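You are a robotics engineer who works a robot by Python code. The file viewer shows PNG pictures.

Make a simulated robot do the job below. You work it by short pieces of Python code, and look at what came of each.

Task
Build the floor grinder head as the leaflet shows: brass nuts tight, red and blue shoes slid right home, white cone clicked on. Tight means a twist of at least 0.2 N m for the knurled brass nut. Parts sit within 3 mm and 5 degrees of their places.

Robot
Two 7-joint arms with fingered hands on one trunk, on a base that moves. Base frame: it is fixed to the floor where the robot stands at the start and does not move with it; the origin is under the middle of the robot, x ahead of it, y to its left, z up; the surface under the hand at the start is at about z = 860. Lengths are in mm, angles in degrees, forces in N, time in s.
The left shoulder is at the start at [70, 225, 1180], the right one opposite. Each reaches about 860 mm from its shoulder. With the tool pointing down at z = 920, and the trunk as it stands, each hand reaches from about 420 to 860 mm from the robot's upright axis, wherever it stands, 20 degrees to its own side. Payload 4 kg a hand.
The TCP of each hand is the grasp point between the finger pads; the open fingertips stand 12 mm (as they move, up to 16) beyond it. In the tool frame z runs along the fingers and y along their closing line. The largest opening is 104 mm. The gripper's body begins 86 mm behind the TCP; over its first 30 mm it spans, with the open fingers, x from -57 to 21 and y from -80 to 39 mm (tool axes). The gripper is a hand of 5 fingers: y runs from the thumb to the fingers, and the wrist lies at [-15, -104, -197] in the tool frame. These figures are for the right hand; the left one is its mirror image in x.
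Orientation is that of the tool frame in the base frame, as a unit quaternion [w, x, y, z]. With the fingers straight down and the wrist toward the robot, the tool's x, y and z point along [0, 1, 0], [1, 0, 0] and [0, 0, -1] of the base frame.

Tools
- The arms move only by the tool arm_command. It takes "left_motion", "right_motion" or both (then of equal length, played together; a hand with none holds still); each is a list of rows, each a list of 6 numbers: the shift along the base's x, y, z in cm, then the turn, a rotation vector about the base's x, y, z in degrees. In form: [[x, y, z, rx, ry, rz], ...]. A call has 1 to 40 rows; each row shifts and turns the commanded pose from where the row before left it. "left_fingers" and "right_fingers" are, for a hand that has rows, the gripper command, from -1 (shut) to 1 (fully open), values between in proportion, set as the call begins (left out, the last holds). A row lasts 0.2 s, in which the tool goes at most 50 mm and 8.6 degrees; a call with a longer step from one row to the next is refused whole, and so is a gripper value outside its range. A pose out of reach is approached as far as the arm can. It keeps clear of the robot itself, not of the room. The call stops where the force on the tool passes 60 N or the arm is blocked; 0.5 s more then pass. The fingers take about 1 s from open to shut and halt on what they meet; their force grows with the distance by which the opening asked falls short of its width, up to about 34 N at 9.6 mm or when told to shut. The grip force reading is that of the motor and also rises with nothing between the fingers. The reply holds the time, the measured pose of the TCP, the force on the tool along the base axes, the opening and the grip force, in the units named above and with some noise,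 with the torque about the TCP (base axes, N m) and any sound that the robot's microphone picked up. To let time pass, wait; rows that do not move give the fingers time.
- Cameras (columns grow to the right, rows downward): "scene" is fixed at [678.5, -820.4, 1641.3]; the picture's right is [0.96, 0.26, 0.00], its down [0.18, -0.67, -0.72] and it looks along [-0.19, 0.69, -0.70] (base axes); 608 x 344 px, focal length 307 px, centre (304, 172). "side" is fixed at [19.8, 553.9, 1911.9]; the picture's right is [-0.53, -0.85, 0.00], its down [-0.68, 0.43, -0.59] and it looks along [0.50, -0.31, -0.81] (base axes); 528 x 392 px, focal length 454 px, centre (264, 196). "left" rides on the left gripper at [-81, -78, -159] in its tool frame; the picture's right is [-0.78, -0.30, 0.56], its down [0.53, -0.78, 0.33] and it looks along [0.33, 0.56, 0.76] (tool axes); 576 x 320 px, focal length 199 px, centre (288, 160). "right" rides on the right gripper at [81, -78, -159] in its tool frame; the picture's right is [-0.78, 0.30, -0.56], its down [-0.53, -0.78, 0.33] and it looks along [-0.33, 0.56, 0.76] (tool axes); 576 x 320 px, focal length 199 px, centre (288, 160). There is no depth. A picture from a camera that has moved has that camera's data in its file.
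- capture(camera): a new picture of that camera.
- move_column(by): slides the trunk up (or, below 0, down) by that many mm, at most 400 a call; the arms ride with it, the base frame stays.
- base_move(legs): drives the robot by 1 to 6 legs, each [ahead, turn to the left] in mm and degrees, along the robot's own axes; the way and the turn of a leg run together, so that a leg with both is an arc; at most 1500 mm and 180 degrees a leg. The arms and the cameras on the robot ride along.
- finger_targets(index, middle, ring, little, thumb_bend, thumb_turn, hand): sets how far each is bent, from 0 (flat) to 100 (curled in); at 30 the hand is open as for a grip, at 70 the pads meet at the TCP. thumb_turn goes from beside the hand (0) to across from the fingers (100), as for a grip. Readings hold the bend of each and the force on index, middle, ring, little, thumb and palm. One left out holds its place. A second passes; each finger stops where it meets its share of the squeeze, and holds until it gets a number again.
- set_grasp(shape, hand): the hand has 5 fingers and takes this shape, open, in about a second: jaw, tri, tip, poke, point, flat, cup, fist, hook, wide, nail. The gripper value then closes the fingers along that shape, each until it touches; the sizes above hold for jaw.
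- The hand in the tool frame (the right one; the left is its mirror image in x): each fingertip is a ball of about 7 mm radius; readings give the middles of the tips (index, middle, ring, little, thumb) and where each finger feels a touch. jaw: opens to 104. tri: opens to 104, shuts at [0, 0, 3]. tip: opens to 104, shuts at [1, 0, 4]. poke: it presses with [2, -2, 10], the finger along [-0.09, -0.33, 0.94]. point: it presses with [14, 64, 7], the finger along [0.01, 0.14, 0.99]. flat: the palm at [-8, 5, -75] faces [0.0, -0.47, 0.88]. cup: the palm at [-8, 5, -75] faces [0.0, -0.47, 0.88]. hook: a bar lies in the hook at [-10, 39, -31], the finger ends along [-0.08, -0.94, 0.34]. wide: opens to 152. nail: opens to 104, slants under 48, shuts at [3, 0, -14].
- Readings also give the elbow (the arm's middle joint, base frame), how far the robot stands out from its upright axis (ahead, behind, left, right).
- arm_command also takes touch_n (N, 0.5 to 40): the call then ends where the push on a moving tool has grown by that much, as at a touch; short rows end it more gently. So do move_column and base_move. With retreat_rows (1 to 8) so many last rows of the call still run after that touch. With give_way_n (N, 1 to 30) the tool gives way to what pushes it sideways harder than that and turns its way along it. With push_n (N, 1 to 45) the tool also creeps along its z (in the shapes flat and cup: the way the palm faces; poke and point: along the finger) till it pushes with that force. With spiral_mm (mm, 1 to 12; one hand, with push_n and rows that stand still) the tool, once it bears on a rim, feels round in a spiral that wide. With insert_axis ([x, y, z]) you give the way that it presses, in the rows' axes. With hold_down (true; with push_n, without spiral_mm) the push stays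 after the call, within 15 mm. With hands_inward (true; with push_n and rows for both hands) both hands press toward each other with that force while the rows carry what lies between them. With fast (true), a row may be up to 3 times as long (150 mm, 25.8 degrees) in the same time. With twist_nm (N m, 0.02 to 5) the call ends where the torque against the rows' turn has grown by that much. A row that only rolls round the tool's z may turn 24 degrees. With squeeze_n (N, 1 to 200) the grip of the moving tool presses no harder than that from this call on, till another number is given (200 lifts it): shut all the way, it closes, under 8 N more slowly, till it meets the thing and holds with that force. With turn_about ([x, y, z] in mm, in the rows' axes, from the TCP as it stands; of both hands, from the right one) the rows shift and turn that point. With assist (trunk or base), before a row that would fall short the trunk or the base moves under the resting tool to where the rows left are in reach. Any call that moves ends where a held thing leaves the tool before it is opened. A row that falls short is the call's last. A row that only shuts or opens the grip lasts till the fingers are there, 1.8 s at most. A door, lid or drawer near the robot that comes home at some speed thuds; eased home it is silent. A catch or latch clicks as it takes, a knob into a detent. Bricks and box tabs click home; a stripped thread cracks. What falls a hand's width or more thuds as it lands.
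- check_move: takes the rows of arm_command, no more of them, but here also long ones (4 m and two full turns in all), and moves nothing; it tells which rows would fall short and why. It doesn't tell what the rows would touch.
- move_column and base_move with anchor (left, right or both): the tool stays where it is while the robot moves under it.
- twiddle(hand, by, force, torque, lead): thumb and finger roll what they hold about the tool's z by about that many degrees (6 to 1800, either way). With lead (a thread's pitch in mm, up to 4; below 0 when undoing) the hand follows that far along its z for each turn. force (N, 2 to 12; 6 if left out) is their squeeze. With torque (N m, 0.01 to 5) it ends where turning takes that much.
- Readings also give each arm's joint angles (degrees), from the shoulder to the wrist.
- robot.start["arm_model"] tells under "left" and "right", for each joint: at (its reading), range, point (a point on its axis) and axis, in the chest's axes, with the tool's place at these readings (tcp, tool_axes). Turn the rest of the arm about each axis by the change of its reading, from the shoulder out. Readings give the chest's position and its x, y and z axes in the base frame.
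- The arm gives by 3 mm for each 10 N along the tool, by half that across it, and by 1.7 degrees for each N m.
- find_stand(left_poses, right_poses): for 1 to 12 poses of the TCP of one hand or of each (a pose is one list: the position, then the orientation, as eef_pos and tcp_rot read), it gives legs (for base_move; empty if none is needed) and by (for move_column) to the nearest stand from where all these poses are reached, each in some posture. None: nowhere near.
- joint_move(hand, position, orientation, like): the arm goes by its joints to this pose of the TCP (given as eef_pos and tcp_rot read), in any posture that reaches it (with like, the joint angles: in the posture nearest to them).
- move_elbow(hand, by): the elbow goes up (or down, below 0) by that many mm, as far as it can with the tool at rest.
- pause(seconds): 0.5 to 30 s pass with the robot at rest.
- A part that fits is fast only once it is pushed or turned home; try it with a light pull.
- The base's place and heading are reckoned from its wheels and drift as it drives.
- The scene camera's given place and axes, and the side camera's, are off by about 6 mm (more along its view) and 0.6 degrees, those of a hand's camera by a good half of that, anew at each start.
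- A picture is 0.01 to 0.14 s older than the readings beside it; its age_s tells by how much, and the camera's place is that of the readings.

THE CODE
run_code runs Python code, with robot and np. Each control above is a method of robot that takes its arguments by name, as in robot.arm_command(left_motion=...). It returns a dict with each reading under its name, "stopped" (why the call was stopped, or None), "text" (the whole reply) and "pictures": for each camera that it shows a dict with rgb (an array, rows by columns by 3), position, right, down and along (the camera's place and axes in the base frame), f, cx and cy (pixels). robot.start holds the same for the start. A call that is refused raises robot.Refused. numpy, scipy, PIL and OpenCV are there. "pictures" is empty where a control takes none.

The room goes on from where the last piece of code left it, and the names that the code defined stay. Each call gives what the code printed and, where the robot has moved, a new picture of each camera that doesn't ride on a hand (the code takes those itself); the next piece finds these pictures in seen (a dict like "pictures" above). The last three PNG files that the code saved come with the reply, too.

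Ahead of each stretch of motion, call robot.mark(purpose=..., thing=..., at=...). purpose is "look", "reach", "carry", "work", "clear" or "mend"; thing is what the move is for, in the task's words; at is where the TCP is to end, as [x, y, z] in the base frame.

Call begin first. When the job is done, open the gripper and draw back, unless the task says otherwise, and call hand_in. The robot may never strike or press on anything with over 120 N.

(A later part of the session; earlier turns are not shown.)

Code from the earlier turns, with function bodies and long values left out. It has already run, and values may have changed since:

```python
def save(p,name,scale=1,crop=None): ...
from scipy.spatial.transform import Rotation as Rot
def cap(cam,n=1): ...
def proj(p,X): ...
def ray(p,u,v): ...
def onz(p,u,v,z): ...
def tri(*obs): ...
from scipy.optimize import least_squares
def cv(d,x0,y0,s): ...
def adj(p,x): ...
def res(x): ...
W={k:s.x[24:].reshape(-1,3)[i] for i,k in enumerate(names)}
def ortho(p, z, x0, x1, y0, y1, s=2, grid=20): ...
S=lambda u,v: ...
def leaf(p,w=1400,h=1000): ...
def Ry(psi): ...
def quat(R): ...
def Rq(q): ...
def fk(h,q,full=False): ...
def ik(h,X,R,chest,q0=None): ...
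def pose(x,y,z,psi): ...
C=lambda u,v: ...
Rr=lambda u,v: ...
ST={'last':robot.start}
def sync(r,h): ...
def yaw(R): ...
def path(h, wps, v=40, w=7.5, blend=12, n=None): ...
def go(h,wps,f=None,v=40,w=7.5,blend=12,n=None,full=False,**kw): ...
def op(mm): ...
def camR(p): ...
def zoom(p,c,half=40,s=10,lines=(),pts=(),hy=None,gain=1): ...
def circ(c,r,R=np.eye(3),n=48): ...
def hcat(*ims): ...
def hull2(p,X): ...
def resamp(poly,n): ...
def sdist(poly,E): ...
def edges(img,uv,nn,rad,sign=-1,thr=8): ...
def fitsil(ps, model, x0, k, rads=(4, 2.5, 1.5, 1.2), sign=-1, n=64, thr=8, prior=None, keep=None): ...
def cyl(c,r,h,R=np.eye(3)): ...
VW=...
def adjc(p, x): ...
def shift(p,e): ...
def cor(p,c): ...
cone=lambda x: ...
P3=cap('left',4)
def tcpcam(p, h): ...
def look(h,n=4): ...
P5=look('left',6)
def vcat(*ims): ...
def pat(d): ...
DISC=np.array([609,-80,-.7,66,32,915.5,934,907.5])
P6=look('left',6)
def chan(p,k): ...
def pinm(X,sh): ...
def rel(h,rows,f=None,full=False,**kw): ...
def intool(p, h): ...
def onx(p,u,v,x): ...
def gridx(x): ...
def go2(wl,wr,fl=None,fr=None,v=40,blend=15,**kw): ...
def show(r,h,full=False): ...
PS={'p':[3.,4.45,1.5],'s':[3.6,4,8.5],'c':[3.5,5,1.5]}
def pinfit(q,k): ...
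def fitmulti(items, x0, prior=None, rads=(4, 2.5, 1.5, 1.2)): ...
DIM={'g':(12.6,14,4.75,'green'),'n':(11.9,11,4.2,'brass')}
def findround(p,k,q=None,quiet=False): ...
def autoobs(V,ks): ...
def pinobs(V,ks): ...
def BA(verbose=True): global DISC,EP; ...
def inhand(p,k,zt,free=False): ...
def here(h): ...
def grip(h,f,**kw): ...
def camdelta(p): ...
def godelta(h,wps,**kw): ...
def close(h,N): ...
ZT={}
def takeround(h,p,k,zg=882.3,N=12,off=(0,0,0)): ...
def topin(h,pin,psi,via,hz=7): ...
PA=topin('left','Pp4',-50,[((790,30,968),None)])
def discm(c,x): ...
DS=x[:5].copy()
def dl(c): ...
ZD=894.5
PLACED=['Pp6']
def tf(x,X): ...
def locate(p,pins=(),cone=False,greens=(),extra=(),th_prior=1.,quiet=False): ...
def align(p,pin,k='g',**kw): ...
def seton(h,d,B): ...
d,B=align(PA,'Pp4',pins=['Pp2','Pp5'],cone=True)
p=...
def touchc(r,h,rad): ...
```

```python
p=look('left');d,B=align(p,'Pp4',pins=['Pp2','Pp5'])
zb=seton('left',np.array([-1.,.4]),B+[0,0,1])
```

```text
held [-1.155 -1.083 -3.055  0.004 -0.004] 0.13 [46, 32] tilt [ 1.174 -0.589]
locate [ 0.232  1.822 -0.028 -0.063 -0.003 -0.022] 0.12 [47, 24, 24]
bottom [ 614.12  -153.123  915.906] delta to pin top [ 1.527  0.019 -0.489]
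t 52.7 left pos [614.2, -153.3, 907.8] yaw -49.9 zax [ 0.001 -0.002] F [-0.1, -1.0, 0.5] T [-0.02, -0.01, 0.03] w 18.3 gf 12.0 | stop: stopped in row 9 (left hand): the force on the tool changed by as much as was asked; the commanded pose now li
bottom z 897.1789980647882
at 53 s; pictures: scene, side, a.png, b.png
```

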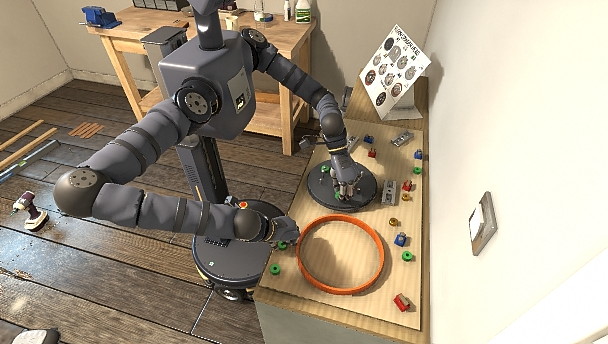

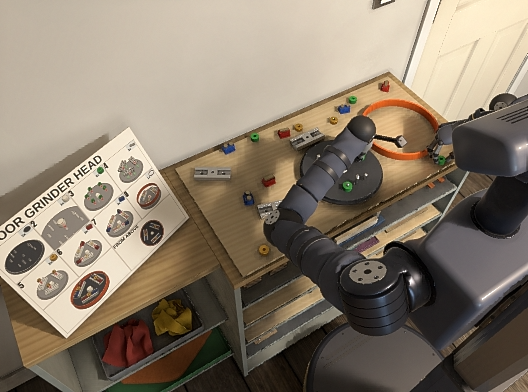

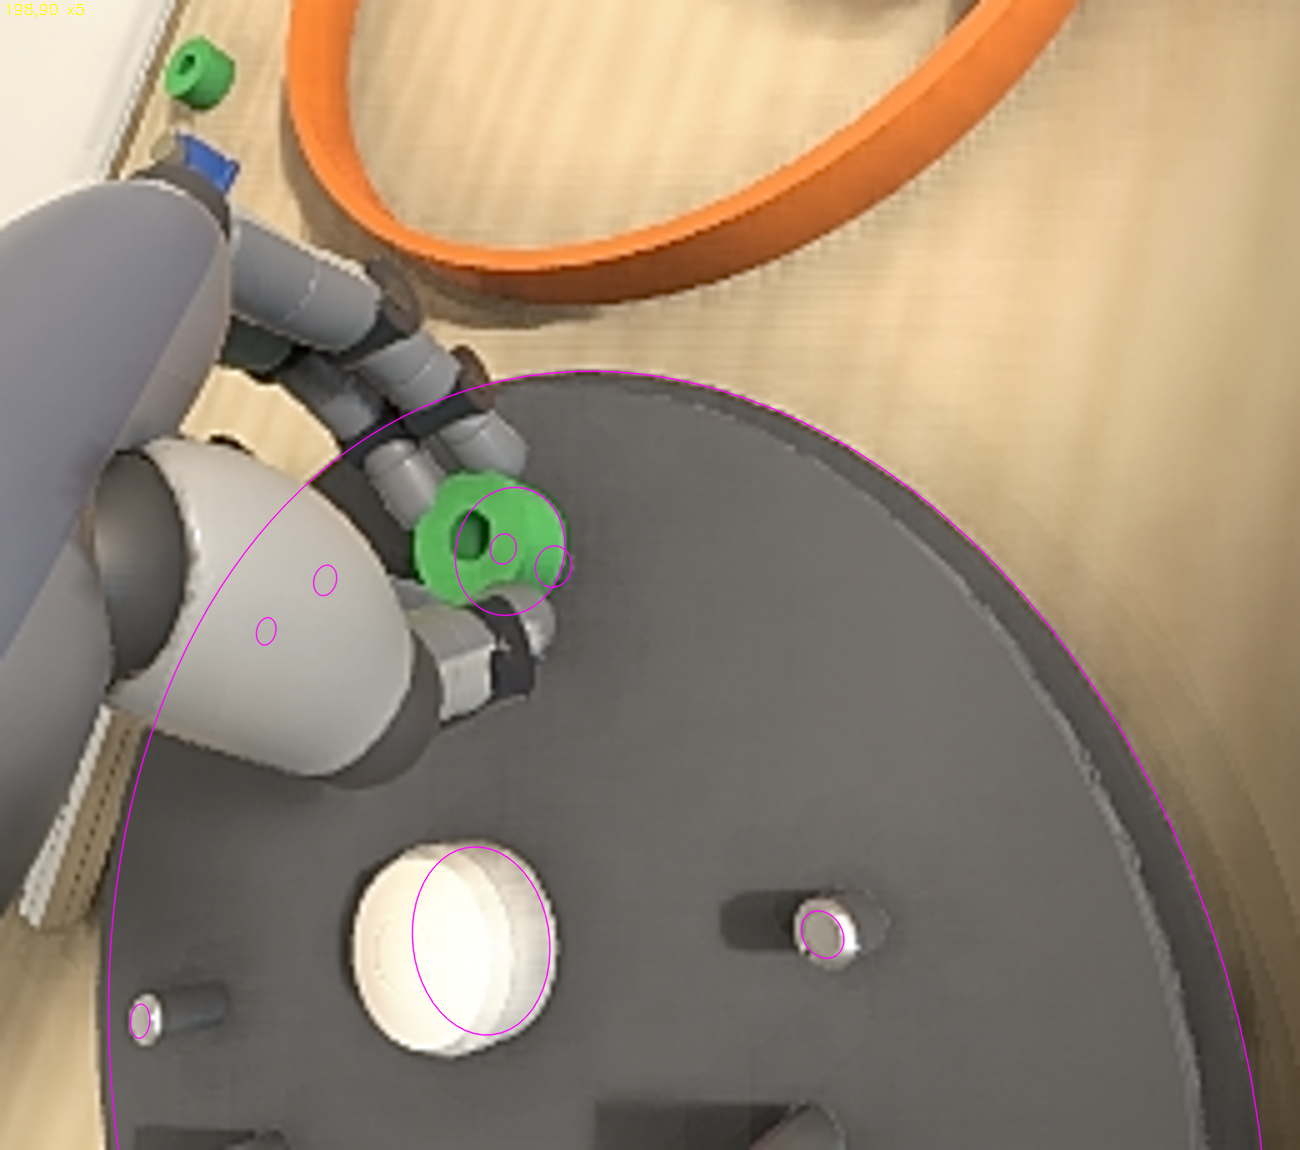

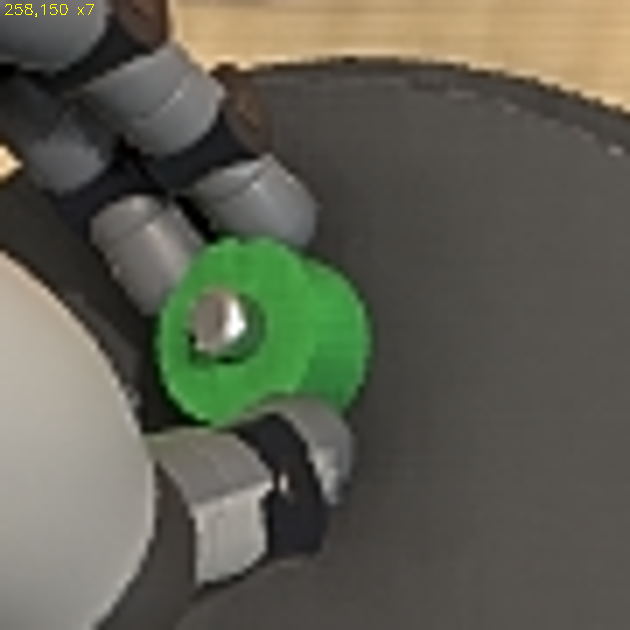

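```python
PLACED.append('Pp4')
q0,q1=VW[0]['q'],VW[3]['q']
C=lambda u,v:(q0,450+u/10,180+v/10);Rr=lambda u,v:(q1,395+u/10,95+v/10)
print(tri(C(400,115),Rr(552,85))[0],tri(C(480,485),Rr(765,340))[0])
def Rt(psi,ty=0,tx=0): return Ry(psi)@Rot.from_rotvec(np.radians([tx,ty,0])).as_matrix()
RC=Rt(-72,20);print(RC[:,2])
robot.mark(purpose='clear',thing='green spacer',at=[614,-153,960])
grip('left',op(34));X=here('left')
go('left',[((X[0],X[1],950),None),((X[0]+25,X[1]+25,975),None)],blend=8)
robot.mark(purpose='reach',thing='green spacer',at=[860,61,881])
r=robot.set_grasp(shape='tip',hand='left');ST['last']=r;show(r,'left',True)
wp=[((830,50,960),RC),((855,61,930),None),((858,61,915),None)]
print(robot.check_move(left_motion=path('left',wp+[((861,61,881),None)])[0])['text'])
```

```text
[ 903.23  -372.773 1233.154] [ 902.977 -456.68  1233.748]
[ 0.325  0.106 -0.94 ]
t 54.2 left pos [615.3, -153.9, 907.4] yaw -49.9 zax [0. 0.] F [0.3, 0.3, 0.4] T [0.02, 0.01, -0.03] w 34.7 gf 0.1 | stop: 
    ['left_mean force: [-0.04, -0.16, 0.47]']
t 55.5 left pos [641.6, -127.3, 975.7] yaw -49.9 zax [0. 0.] F [1.2, -0.2, 0.2] T [0.02, -0.01, -0.03] w 34.7 gf 0.1 | stop: 
t 56.4 left pos [641.4, -127.3, 975.9] yaw -49.9 zax [0. 0.] F [1.0, -0.8, 0.0] T [0.01, 0.0, -0.01] w 103.9 gf 0.1 | stop: 
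    tips [[-0.2, 57.7, 2.3], [9.3, -2.4, -44.2], [24.8, -6.4, -56.1], [36.0, -8.1, -62.7], [-1.0, -59.0, 1.9]] ff [0.1, 0.0, 0.0, 0.1, 0.0, 0.1] 
    q [63.5, 3.2, -59.5, 90.8, 46.7, -81.6, 21.1] elbow [487.4, 229.3, 1044.3]
every row is in reach
left fingertips at the last pose, as now bent (base frame): [[879.0, 7.0, 878.0], [853.0, 62.0, 926.0], [862.0, 69.0, 942.0], [870.0, 73.0, 951.0], [843.0, 118.0, 879.0]]
at 56 s; pictures: scene, side
```

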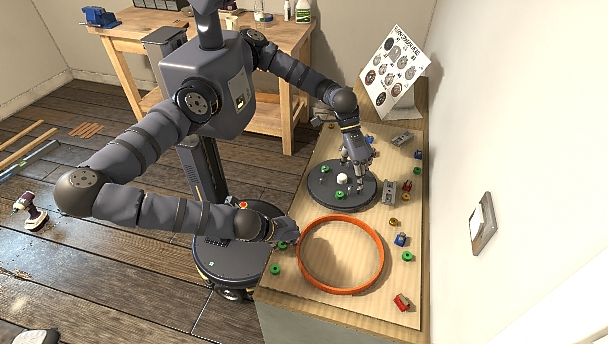

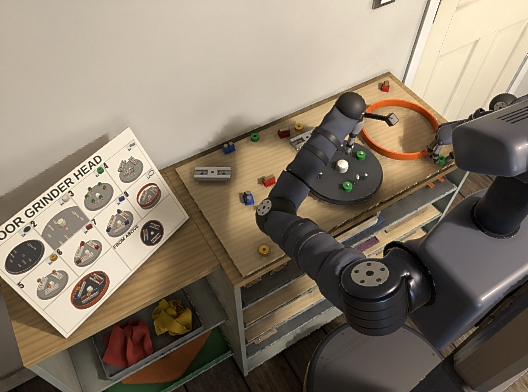

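```python
sync(ST['last'],'left')
go('left',[((825,50,960),RC),((850,60,930),None),((853,60,914),None)],f=op(37),blend=10,full=True)
PA=look('left');g,e,n=findround(PA,'gC');print(camdelta(PA));save(PA,'a.png',2.5)
save(zoom(cap('scene',4),(410,150),45,10),'b.png')
```

```text
t 58.9 left pos [852.0, 59.6, 911.9] yaw -72.0 zax [0.324 0.105] F [-0.6, 0.2, 0.3] T [0.02, 0.03, 0.01] w 38.6 gf 0.1 | stop: 
    tips [[0.0, 25.7, 4.7], [9.0, -4.0, -46.9], [24.8, -6.4, -56.1], [36.0, -8.1, -62.7], [0.1, -26.6, 3.3]] ff [0.0, 0.0, 0.0, 0.0, 0.1, 0.0] 
    q [67.6, 11.9, -53.4, 51.0, 67.1, -59.3, -52.7] elbow [491.6, 279.9, 1066.7]
gC [861.35  60.95  12.48] 0.2 [64]
[ 0.094 -0.42  -1.334]
at 59 s; pictures: scene, side, a.png, b.png
```

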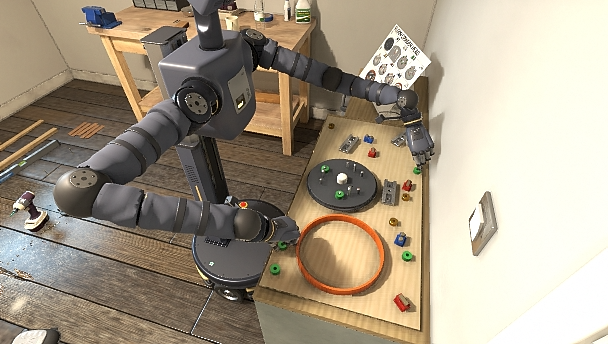

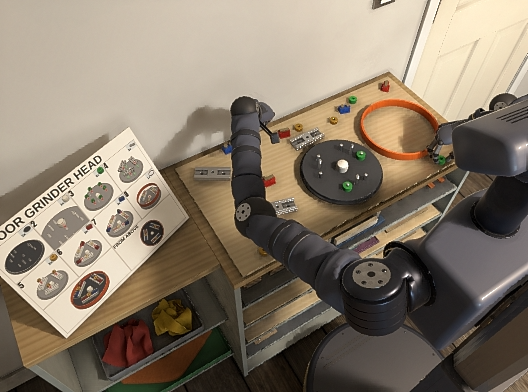

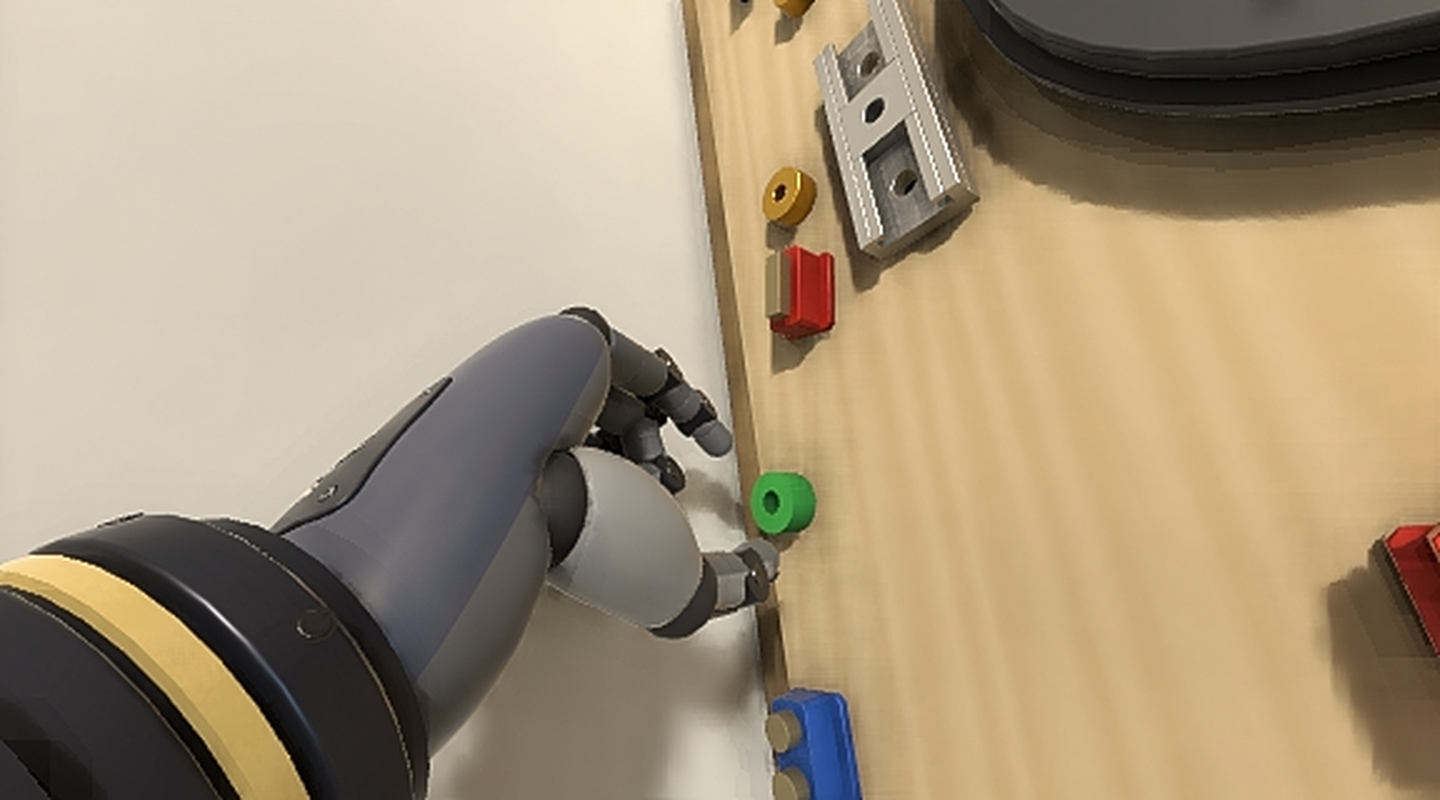

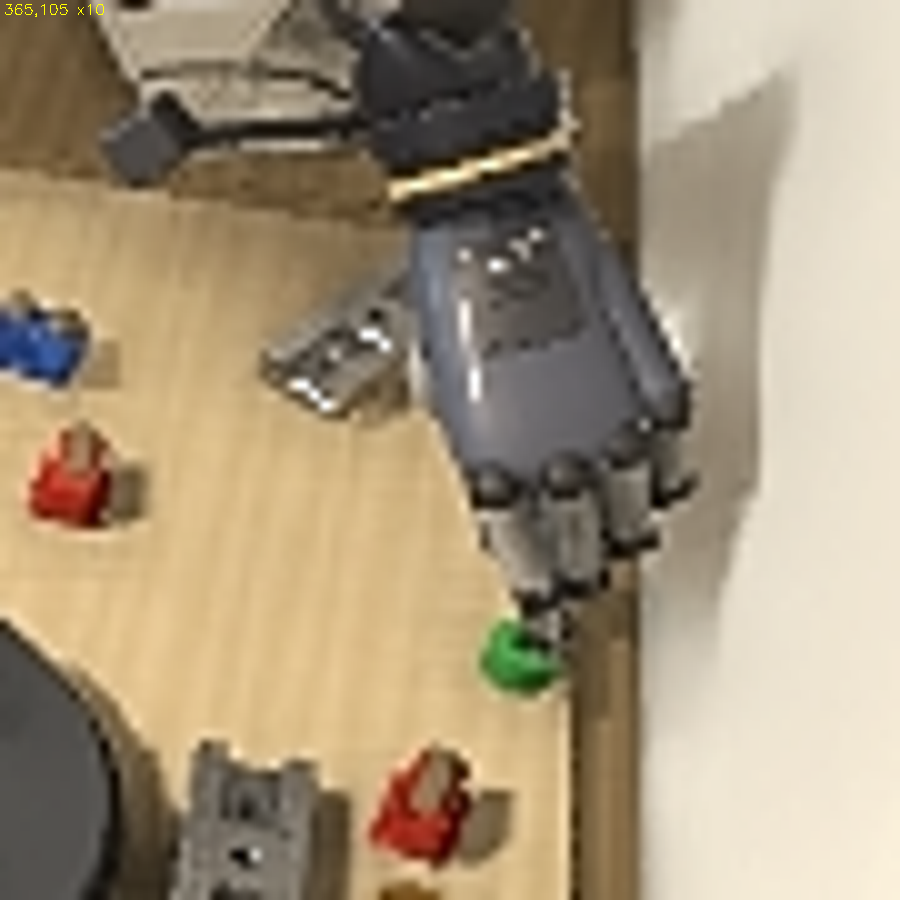

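```python
qs=VW[0]['q']
for u,v in((365+69.3,105+48.7),(365+69.2,105+40.5)):
    d=ray(qs,u,v)
    print([np.round(qs['position']+d*(y-qs['position'][1])/d[1]) for y in (30,50,70)])
```

```text
[array([889.,  30., 987.]), array([893.,  50., 972.]), array([898.,  70., 957.])]
[array([ 879.,   30., 1020.]), array([ 884.,   50., 1005.]), array([888.,  70., 991.])]
at 59 s; pictures: none, as the robot has not moved
```

```python
RC=Rt(-80,28);T,R=tcpcam(PA,'left')
tgt=np.r_[g,877.8]-RC@[0.3,-.4,3.8];d=tgt-T+[0,0,.6];X=here('left');print(tgt)
wp=[(X+[d[0]-3,d[1],d[2]*.45],RC),(X+d+[0,0,5],None)]
print(robot.check_move(left_motion=path('left',wp)[0])['text'])
go('left',wp,v=14,blend=3)
p=look('left');g2,e,n=findround(p,'gC');T,R=tcpcam(p,'left');d=np.r_[g2,877.8]-R@[0.3,-.4,3.8]-T;print(d,camdelta(p));save(zoom(p,(300,195),50,8),'a.png')
```

```text
[859.399  60.204 881.014]
every row is in reach
left fingertips at the last pose, as now bent (base frame): [[865.0, 34.0, 882.0], [844.0, 61.0, 932.0], [854.0, 65.0, 947.0], [860.0, 67.0, 958.0], [856.0, 85.0, 883.0]]
t 60.1 left pos [859.7, 60.0, 886.3] yaw -80.1 zax [0.462 0.084] F [-0.4, 0.0, -0.7] T [-0.01, 0.0, 0.01] w 38.6 gf 0.1 | stop: 
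gC [859.14  62.45  12.09] 0.24 [64]
[-1.781  0.231 -4.407] [ 0.722 -1.459  0.879]
at 60 s; pictures: scene, side, a.png
```

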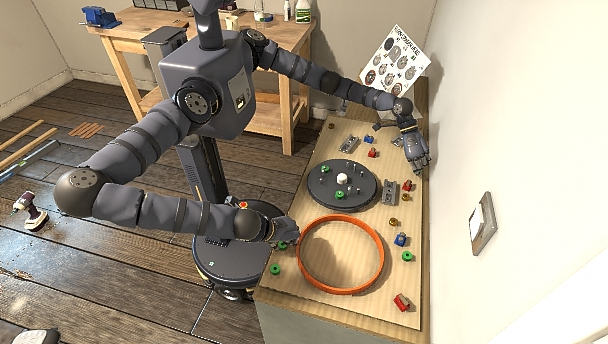

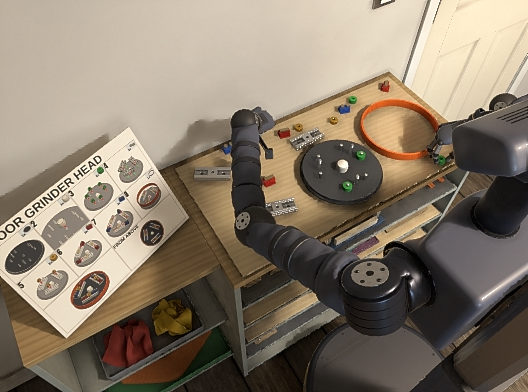

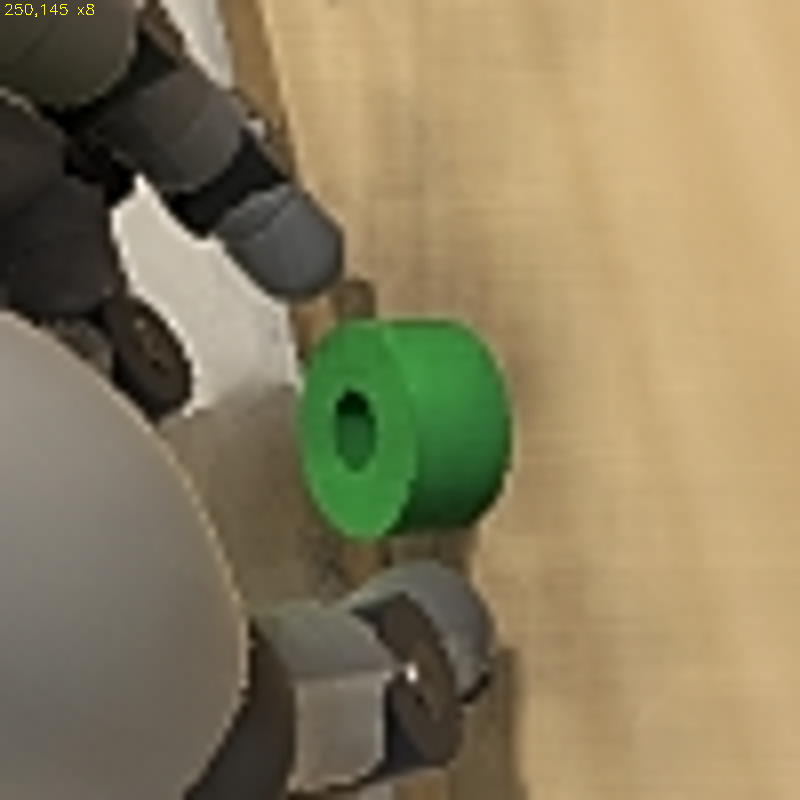

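```python
godelta('left',[((-.7,.2,-4.8),None)],n=2)
r=close('left',10);p=look('left');T,R=tcpcam(p,'left');print(T,camdelta(p))
def inhand2(p,k,c0,Rp,pw=(0,0,2,.1,.1)):
    # part with top centre near c0 (tool frame) and axes Rp (tool frame)
    o=intool(p,p['h']);r_,h,rh,c=DIM[k]
    th=proj(o,p['r'][p['h']+'_fingertips'][4])[0];kp=lambda E:np.linalg.norm(E-th,axis=1)>13
    Rx=lambda x:Rp@Rot.from_rotvec(np.radians([x[3],x[4],0])).as_matrix();cc=lambda x:c0+Rp@x[:3]
    x,e,n=fitmulti([(o,lambda x:cyl(cc(x),r_,h,Rx(x)),c,-1,64,kp),(o,lambda x:circ(cc(x),rh,Rx(x))[:-1],'grey',1,32,None)],np.zeros(5),prior=pw)
    return cc(x),Rx(x),x,e,n
Rp=R.T;c0=np.array([.3,-.4,3.8])+Rp@[0,0,6.2]
res=inhand2(p,'g',c0,Rp);print(res[0],res[2:],touchc(p['r'],'left',12.6))
save(zoom(p,(300,195),50,8),'a.png')
```

```text
t 60.7 left pos [857.9, 59.7, 882.4] yaw -80.1 zax [0.462 0.084] F [0.5, 0.1, 0.4] T [0.0, 0.01, -0.02] w 38.6 gf 0.1 | stop: 
t 62.4 left pos [857.8, 60.1, 882.3] yaw -80.1 zax [0.462 0.084] F [-0.7, -0.7, -0.2] T [0.0, 0.02, 0.02] w 22.7 gf 10.0 | stop: 
    ['left_mean force: [-0.01, -0.06, -0.02]', 'left_touch: [[-1.1, 12.7, 3.0], -, -, -, [-0.1, -10.8, 2.8]]']
    tips [[0.0, 17.1, 2.9], [8.3, -3.7, -52.7], [24.5, -7.6, -60.1], [35.9, -8.2, -65.2], [-0.4, -16.9, 3.2]] ff [8.7, 0.0, 0.1, 0.0, 8.7, 0.0] 
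    q [63.5, 12.8, -53.3, 51.9, 68.2, -53.1, -65.9] elbow [483.6, 282.1, 1046.8]
[858.66   60.963 882.18 ] [-0.86  -0.863  0.12 ]
[ 2.158 -0.223 -2.073] (array([-1.067, -0.39 , -0.143,  3.25 ,  1.688]), 0.2, [46, 32]) (array([3.918, 1.142]), array([[ -1.1,  12.7,   3. ],
       [ -0.1, -10.8,   2.8]]))
at 62 s; pictures: scene, side, a.png
```

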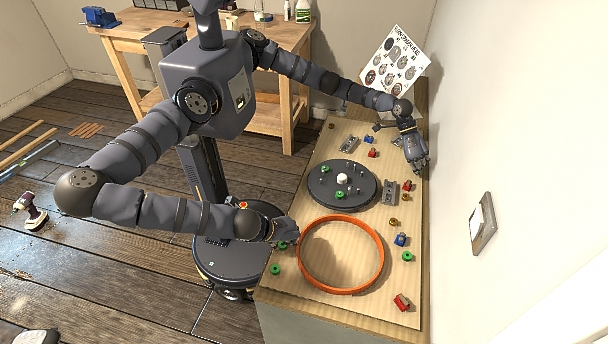

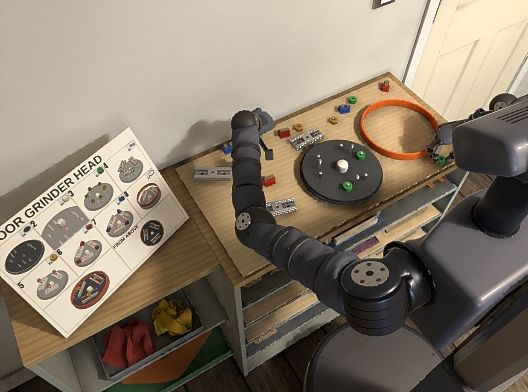

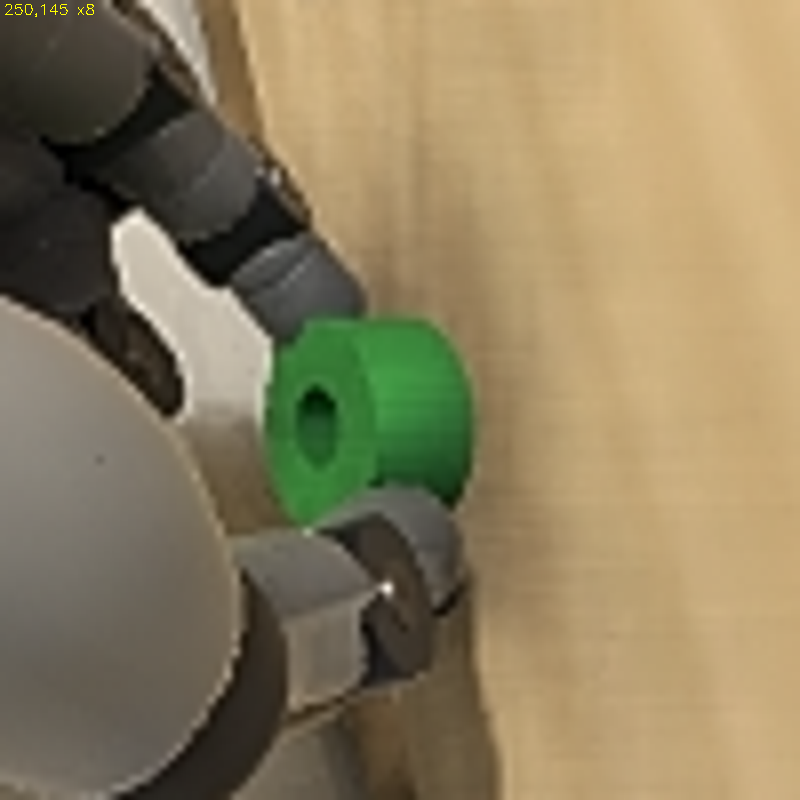

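```python
res=inhand2(p,'g',c0,Rp,(.1,.1,.1,5,5));print(res[0],res[2:])
res=inhand2(p,'g',c0,Rp,(3,.1,.1,5,5));print(res[0],res[2:])
cT=res[0];RpC=Rp.copy();bT=cT-Rp[:,2]*14
R2=Rt(-66,28);X=W['Pp3']+[0,0,7]-R2@bT;X0=here('left')
robot.mark(purpose='carry',thing='green spacer',at=[float(v) for v in X-[0,0,28]])
go('left',[((X0[0]-3,X0[1],925),None),((825,35,965),None),((X[0],X[1],964),R2),(X,None)],blend=8)
PA=look('left');save(PA,'a.png',2.5)
```

```text
[3.394 0.907 0.506] (array([ 1.398, -1.093, -1.843,  0.009,  0.   ]), 0.11, [46, 32])
[ 2.718  0.194 -0.91 ] (array([ 0.031, -0.615, -0.908,  0.011,  0.003]), 0.09, [46, 32])
t 64.8 left pos [668.8, -125.4, 933.0] yaw -66.2 zax [0.43 0.19] F [0.3, 0.2, -0.2] T [0.01, 0.0, -0.02] w 22.4 gf 9.8 | stop:
at 65 s; pictures: scene, side, a.png
```

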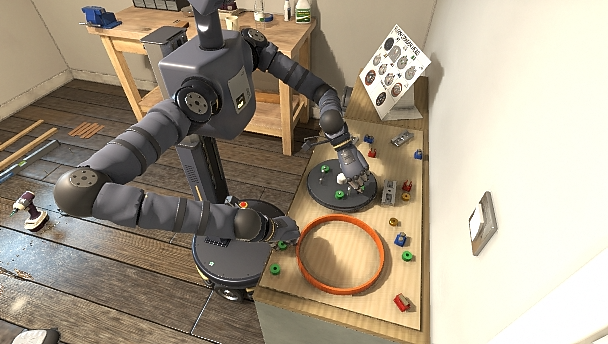

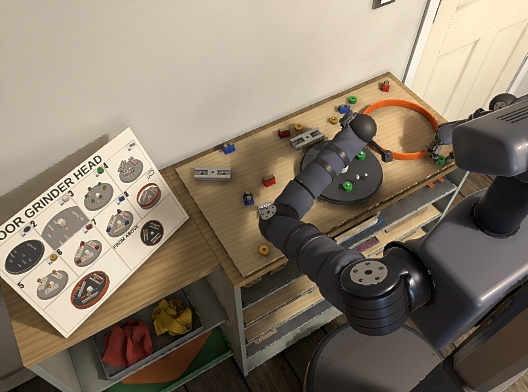

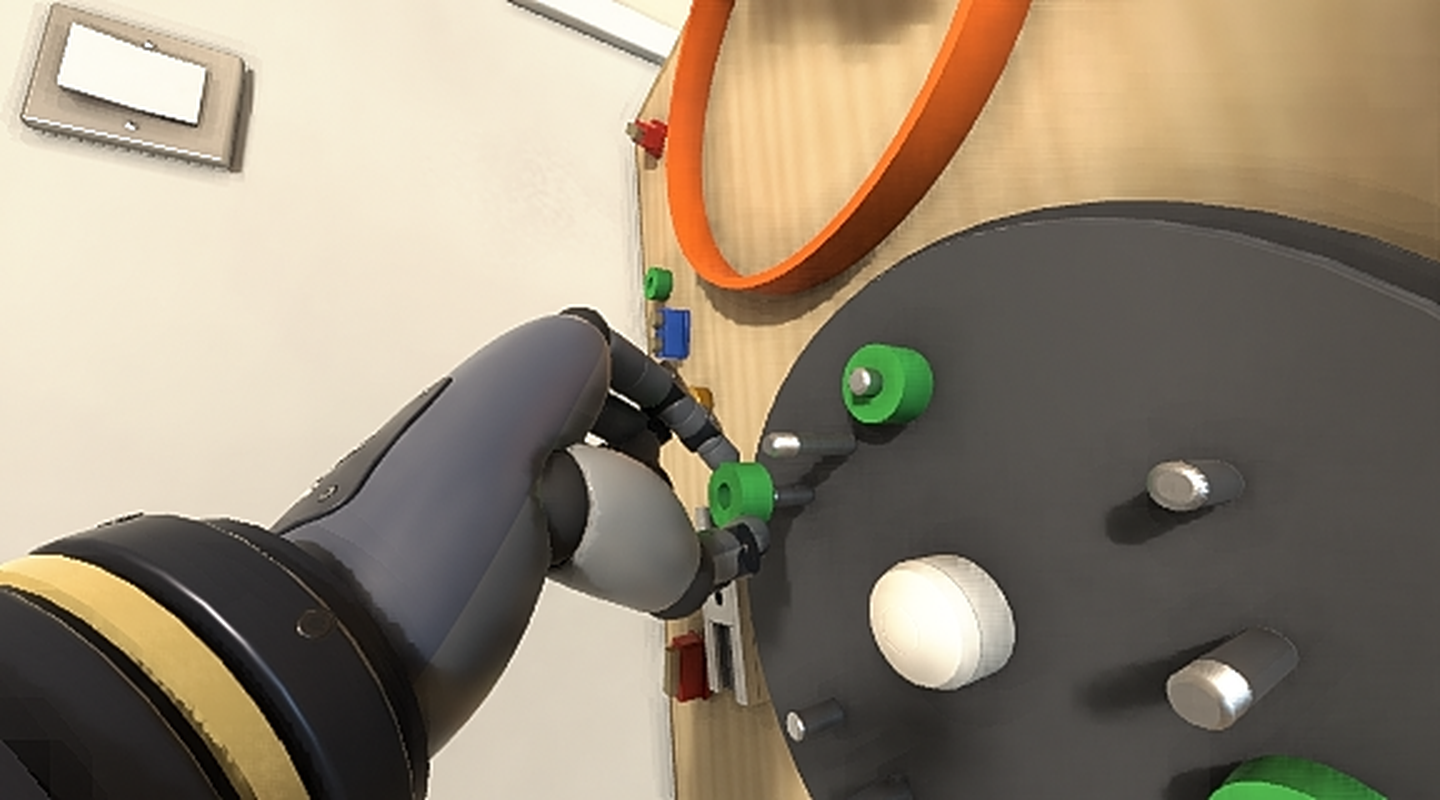

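```python
print(inhand2(PA,'g',cT,RpC,(3,.1,.1,.1,.1))[2:])
res=inhand2(PA,'g',cT,RpC,(3,.1,.1,5,5));print(res[2:])
T,R=tcpcam(PA,'left');B=T+R@(res[0]-res[1][:,2]*14)
y,q=locate(PA,pins=['Pp2','Pp5'],greens=['Pp4'],cone=True);d=tf(y,W['Pp3'])-B;print(B,d,R@res[1][:,2])
save(zoom(q,(400,200),130,5,hy=115,lines=[tf(y,circ(W[kk],3)) for kk in W if kk[:2] in('Pp','Ps')]+[circ(B,12.6),tf(y,circ([*DISC[:2],ZD],16)),tf(y,circ([*W['Pp3'][:2],ZD],4.4)),tf(y,circ([*W['Pp4'][:2],ZD],12.6)),tf(y,dl(DISC)[1])],gain=1.3),'a.png')
```

```text
(array([-0.004, -0.081, -0.193,  4.127,  0.911]), 0.17, [46, 32])
(array([ 0.018,  0.165, -0.171,  0.021,  0.006]), 0.2, [46, 32])
locate [ 0.682 -0.242 -1.041 -0.172  0.069 -0.136] 0.17 [31, 24, 24, 32, 14]
[ 672.665 -124.898  919.319] [-0.918  1.099 -4.944] [0.001 0.004 1.   ]
at 65 s; pictures: a.png
```

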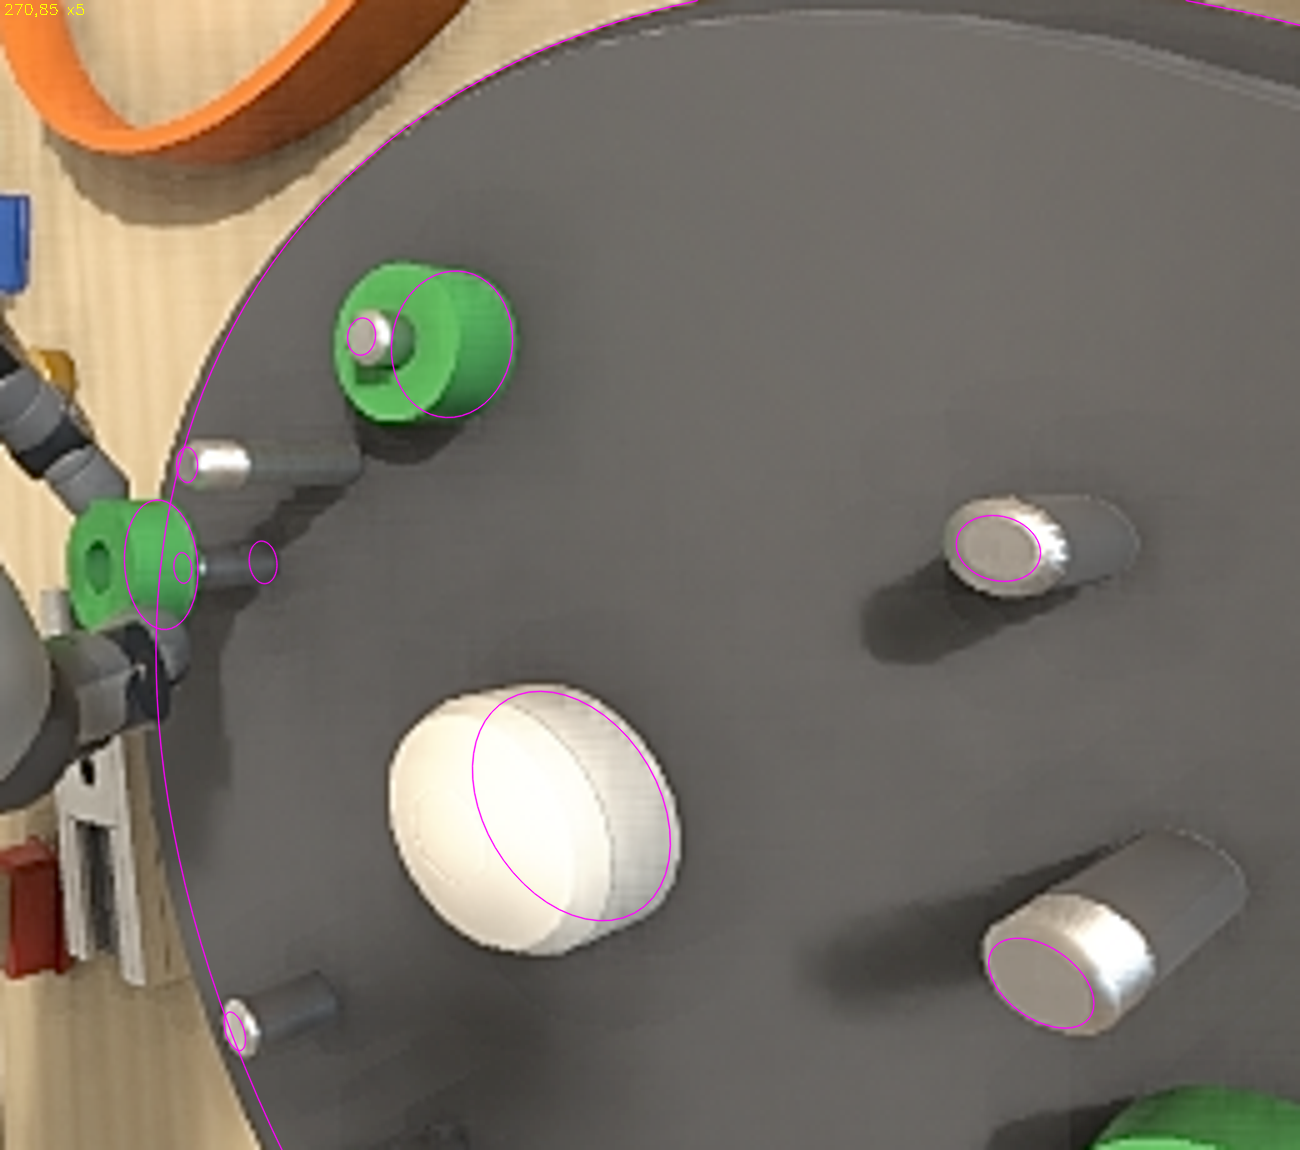

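```python
r=rel('left',[[-.9,1.1,-1.5]]+[[0,0,-3]]*9,touch_n=5);p=look('left');T,R=tcpcam(p,'left');print(T+R@bT)
save(zoom(p,(305,195),45,8),'a.png')
def locate(p,pins=(),cone=False,greens=(),extra=(),th_prior=1.,quiet=False,rim=True):
    q=cor(p,p['h']);DMs=discm(DISC[:2],DS)
    its=[(q,lambda x:tf(x,DMs),'wood',1,120,None)] if rim else []
    for k in pins: its.append((q,lambda x,M=pinm(W[k],PS[k[1]]):tf(x,M),'pin',-1,24,None))
    for k in greens: its.append((q,lambda x,M=cyl([*W[k][:2],ZD+14],12.8,14):tf(x,M),'green',-1,32,None))
    if cone: its.append((q,lambda x,M=np.r_[cyl([*DISC[:2],ZD+14],17,14),circ([*DISC[:2],ZD+21],15.5)]:tf(x,M),'grey',-1,32,None))
    for M,c,sg,n in extra: its.append((q,lambda x,M=M:tf(x,M),c,sg,n,None))
    x,e,n=fitmulti(its,np.zeros(6),prior=[.1,.1,.3,3,3,th_prior],rads=(4,2.5,1.5,1.2))
    if not quiet: print('locate',x,e,n)
    return x,q
x,e,n=fitmulti([(q,lambda x:tf(y,np.r_[cyl([x[0],x[1],ZD+x[3]],x[2],x[3]),circ([x[0],x[1],ZD+x[5]],x[4])]),'grey',-1,64,None)],[*DISC[:2],17,14,15.5,21],prior=[.3,.3,0,.3,.3,.3]);print(x,e,n)
```

```text
t 66.3 left pos [669.2, -124.2, 927.2] yaw -66.2 zax [0.428 0.189] F [-0.3, -0.1, -1.1] T [-0.01, 0.0, 0.03] w 22.7 gf 10.1 | stop: stopped in row 5 (left hand): the force on the tool changed by as much as was asked; the commanded pose now li
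[ 671.943 -122.067  915.064]
[610.342 -81.885  16.88   15.323  15.022  21.023] 0.11 [64]
at 66 s; pictures: scene, side, a.png
```

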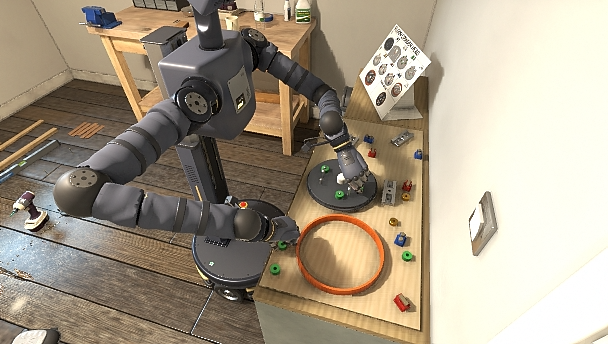

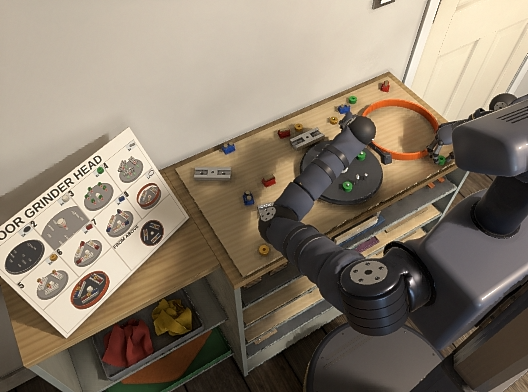

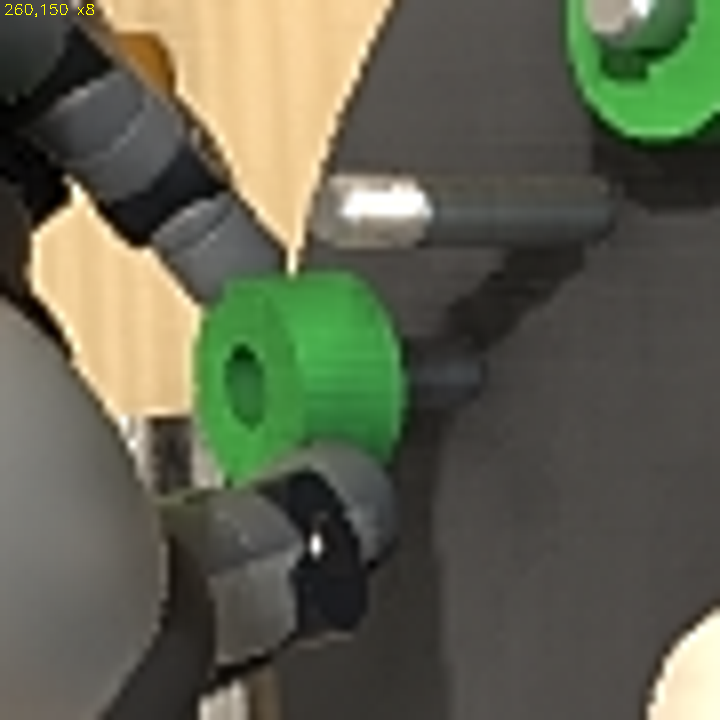

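```python
y,q=locate(p,pins=['Pp2','Pp5'],greens=['Pp4'],cone=True);P=tf(y,W['Pp3']);print(P,p['r']['left_force'],p['r']['left_torque'])
th=proj(intool(p,'left'),p['r']['left_fingertips'][4])[0];kp=lambda E:np.linalg.norm(E-th,axis=1)>13
for dz in (-1,0,1):
  for pw in (5,.1):
    Rx=lambda x:Rot.from_rotvec(np.radians([x[2],x[3],0])).as_matrix();cc=lambda x:P+[x[0],x[1],dz]+Rx(x)[:,2]*14
    print(dz,fitmulti([(q,lambda x:cyl(cc(x),12.7,14,Rx(x)),'green',-1,64,kp),(q,lambda x:circ(cc(x),4.75,Rx(x))[:-1],'grey',1,32,None)],np.zeros(4),prior=[0,0,pw,pw]))
T,R=tcpcam(p,'left');tp=np.array(p['r']['left_fingertips']);print(T+R@(tp[0]+tp[4])/2-P,touchc(p['r'],'left',12.6)[1])
```

```text
locate [ 1.129  1.198  0.199 -0.193 -0.001 -0.118] 0.21 [32, 24, 24, 32, 32]
[ 672.193 -122.336  915.704] [-0.3, -0.1, -1.1] [-0.01, 0.0, 0.03]
-1 (array([-1.642,  0.265, -0.01 ,  0.032]), 0.22, [46, 32])
-1 (array([-2.358,  0.047, -1.506,  3.461]), 0.12, [45, 32])
0 (array([-3.153,  0.445, -0.009,  0.036]), 0.27, [45, 32])
0 (array([-4.015,  0.287, -1.102,  4.211]), 0.16, [45, 32])
1 (array([-4.701,  0.642, -0.007,  0.04 ]), 0.36, [45, 32])
1 (array([-5.663,  0.508, -0.855,  4.937]), 0.21, [45, 32])
[-0.717  0.213  8.455] [[ -1.2  13.1   3.5]
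 [ -1.6 -12.    3. ]]
at 66 s; pictures: none, as the robot has not moved
```

```python
r=rel('left',[[1.5,-.2,.5]])
r=rel('left',[[0,0,0]]*2,push_n=6,spiral_mm=3,insert_axis=[0,0,-1],full=True)
p=look('left');T,R=tcpcam(p,'left');print(T+R@bT)
save(zoom(p,(305,195),45,8),'a.png')
```

```text
t 66.7 left pos [669.6, -124.2, 927.0] yaw -66.2 zax [0.428 0.189] F [-1.8, 0.9, 0.0] T [0.03, 0.05, 0.02] w 22.6 gf 9.7 | stop: 
t 86.7 left pos [668.5, -124.3, 906.9] yaw -66.0 zax [0.432 0.189] F [-2.5, 0.3, 3.8] T [0.05, 0.01, 0.01] w 20.8 gf 10.1 | stop: 
    ['left_mean force: [-1.77, 0.28, 3.5]', 'left_touch: [[-0.2, 12.3, 3.7], -, -, -, [0.2, -13.1, 3.9]]', 'the left tool went since the first touch: [-0.5, -0.3, -0.6]']
    tips [[-0.5, 15.9, 3.1], [8.9, -2.1, -59.5], [24.6, -3.7, -67.0], [37.0, -5.9, -70.4], [0.7, -17.1, 3.2]] ff [8.8, 0.1, 0.0, 0.1, 11.5, 0.0] 
    q [57.1, 3.5, -69.0, 91.4, 25.9, -72.3, 1.2] elbow [468.5, 228.2, 1009.4]
[ 671.016 -123.469  894.826]
at 87 s; pictures: scene, side, a.png
```

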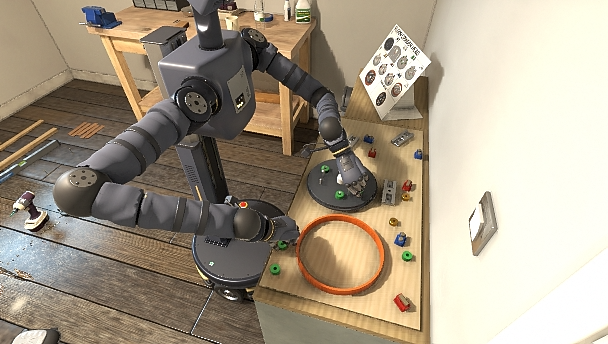

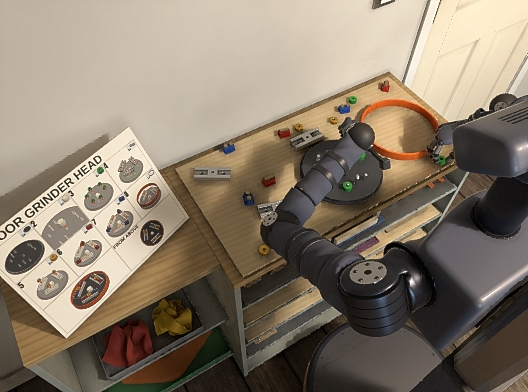

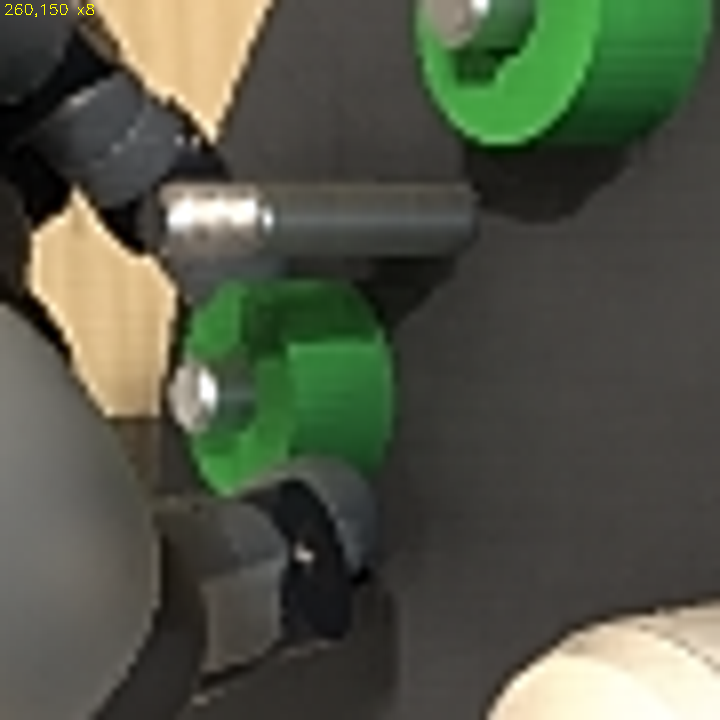

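```python
PLACED.append('Pp3')
o=intool(P3,'left');print('thumb IP',[np.round(onx(o,304.4,237.2,x),1) for x in(-8,-11)],P3['r']['left_fingertips'][4])
print('index DIP',np.round(onx(o,240+428/9,140+130/9,-16),1),'PIP',np.round(onx(o,200+72.5,110+29.5,-17),1))
robot.mark(purpose='clear',thing='green spacer',at=[668,-124,965])
grip('left',op(34));X=here('left')
robot.mark(purpose='reach',thing='grey rail',at=[802,241,882])
go('left',[((X[0],X[1],965),None),((720,60,985),Rt(-50,10)),((790,230,975),-35)],blend=12)
r=robot.set_grasp(shape='tri',hand='left');ST['last']=r;sync(r,'left');sync(r,'right')
p=look('right');T,R=tcpcam(p,'right');print(T,r['right_eef_pos'],touchc(r,'right',12.6),r['right_fingertips'])
for zt in(-1,0,1,2): print(inhand(p,'g',zt)[:3])
PL=look('left');save(PL,'a.png',2.5)
```

```text
Traceback (most recent call last):
  File "code55", line 3, in <module>
    o=intool(P3,'left');print('thumb IP',[np.round(onx(o,304.4,237.2,x),1) for x in(-8,-11)],P3['r']['left_fingertips'][4])
                                                                                             ~~^^^^^
KeyError: 'r'
at 87 s; pictures: none, as the robot has not moved
```

```python
print('thumb IP',[np.round(onx(o,304.4,237.2,x),1) for x in(-8,-11)])
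print('index DIP',np.round(onx(o,240+428/9,140+130/9,-16),1),'PIP',np.round(onx(o,200+72.5,110+29.5,-17),1))
robot.mark(purpose='clear',thing='green spacer',at=[668,-124,965])
grip('left',op(34));X=here('left')
robot.mark(purpose='reach',thing='grey rail',at=[802,241,882])
go('left',[((X[0],X[1],965),None),((720,60,985),Rt(-50,10)),((790,230,965),-35)],blend=12)
r=robot.set_grasp(shape='tri',hand='left');ST['last']=r;sync(r,'left');sync(r,'right')
p=look('right');T,R=tcpcam(p,'right');print(T,r['right_eef_pos'],touchc(r,'right',12.6),r['right_fingertips'])
for zt in(-1,0,1,2): print(inhand(p,'g',zt)[:3])
PL=look('left');save(PL,'a.png',2.5)
```

```text
thumb IP [array([ -8. , -42.1, -18.8]), array([-11. , -43.5, -24.7])]
index DIP [-16.   37.2 -11.1] PIP [-17.   44.  -33.7]
t 89.0 left pos [668.4, -124.4, 907.0] yaw -66.0 zax [0.432 0.189] F [0.7, 0.2, 0.6] T [0.0, -0.02, -0.02] w 36.5 gf 0.1 | stop: 
    ['left_mean force: [0.22, -0.03, 0.41]']
t 92.2 left pos [792.3, 230.2, 961.8] yaw -35.1 zax [-0.001 -0.003] F [0.3, 0.0, 0.0] T [0.03, 0.02, 0.0] w 37.3 gf 0.1 | stop: 
[ 491.213 -364.118  884.104] [490.3, -364.3, 884.9] (array([-1.473, -0.992]), array([[  6.3,   9. ,   3.4],
       [ -7.6,  10.1,   4.8],
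       [ -1.7, -13.7,   3.2]])) [[9.5, 12.7, 3.9], [-9.2, 14.8, 4.3], [-24.6, -4.0, -64.9], [-36.5, -5.2, -71.9], [0.3, -18.9, 3.5]]
(array([-0.514, -2.408, -0.685,  0.015, -0.004]), 0.14, [46, 32])
(array([-0.91 , -2.02 ,  0.098,  0.013, -0.004]), 0.15, [46, 32])
(array([-1.382, -1.56 ,  1.036,  0.012, -0.002]), 0.16, [46, 32])
(array([-1.865, -1.088,  1.996,  0.01 , -0.   ]), 0.17, [46, 32])
at 93 s; pictures: scene, side, a.png
```

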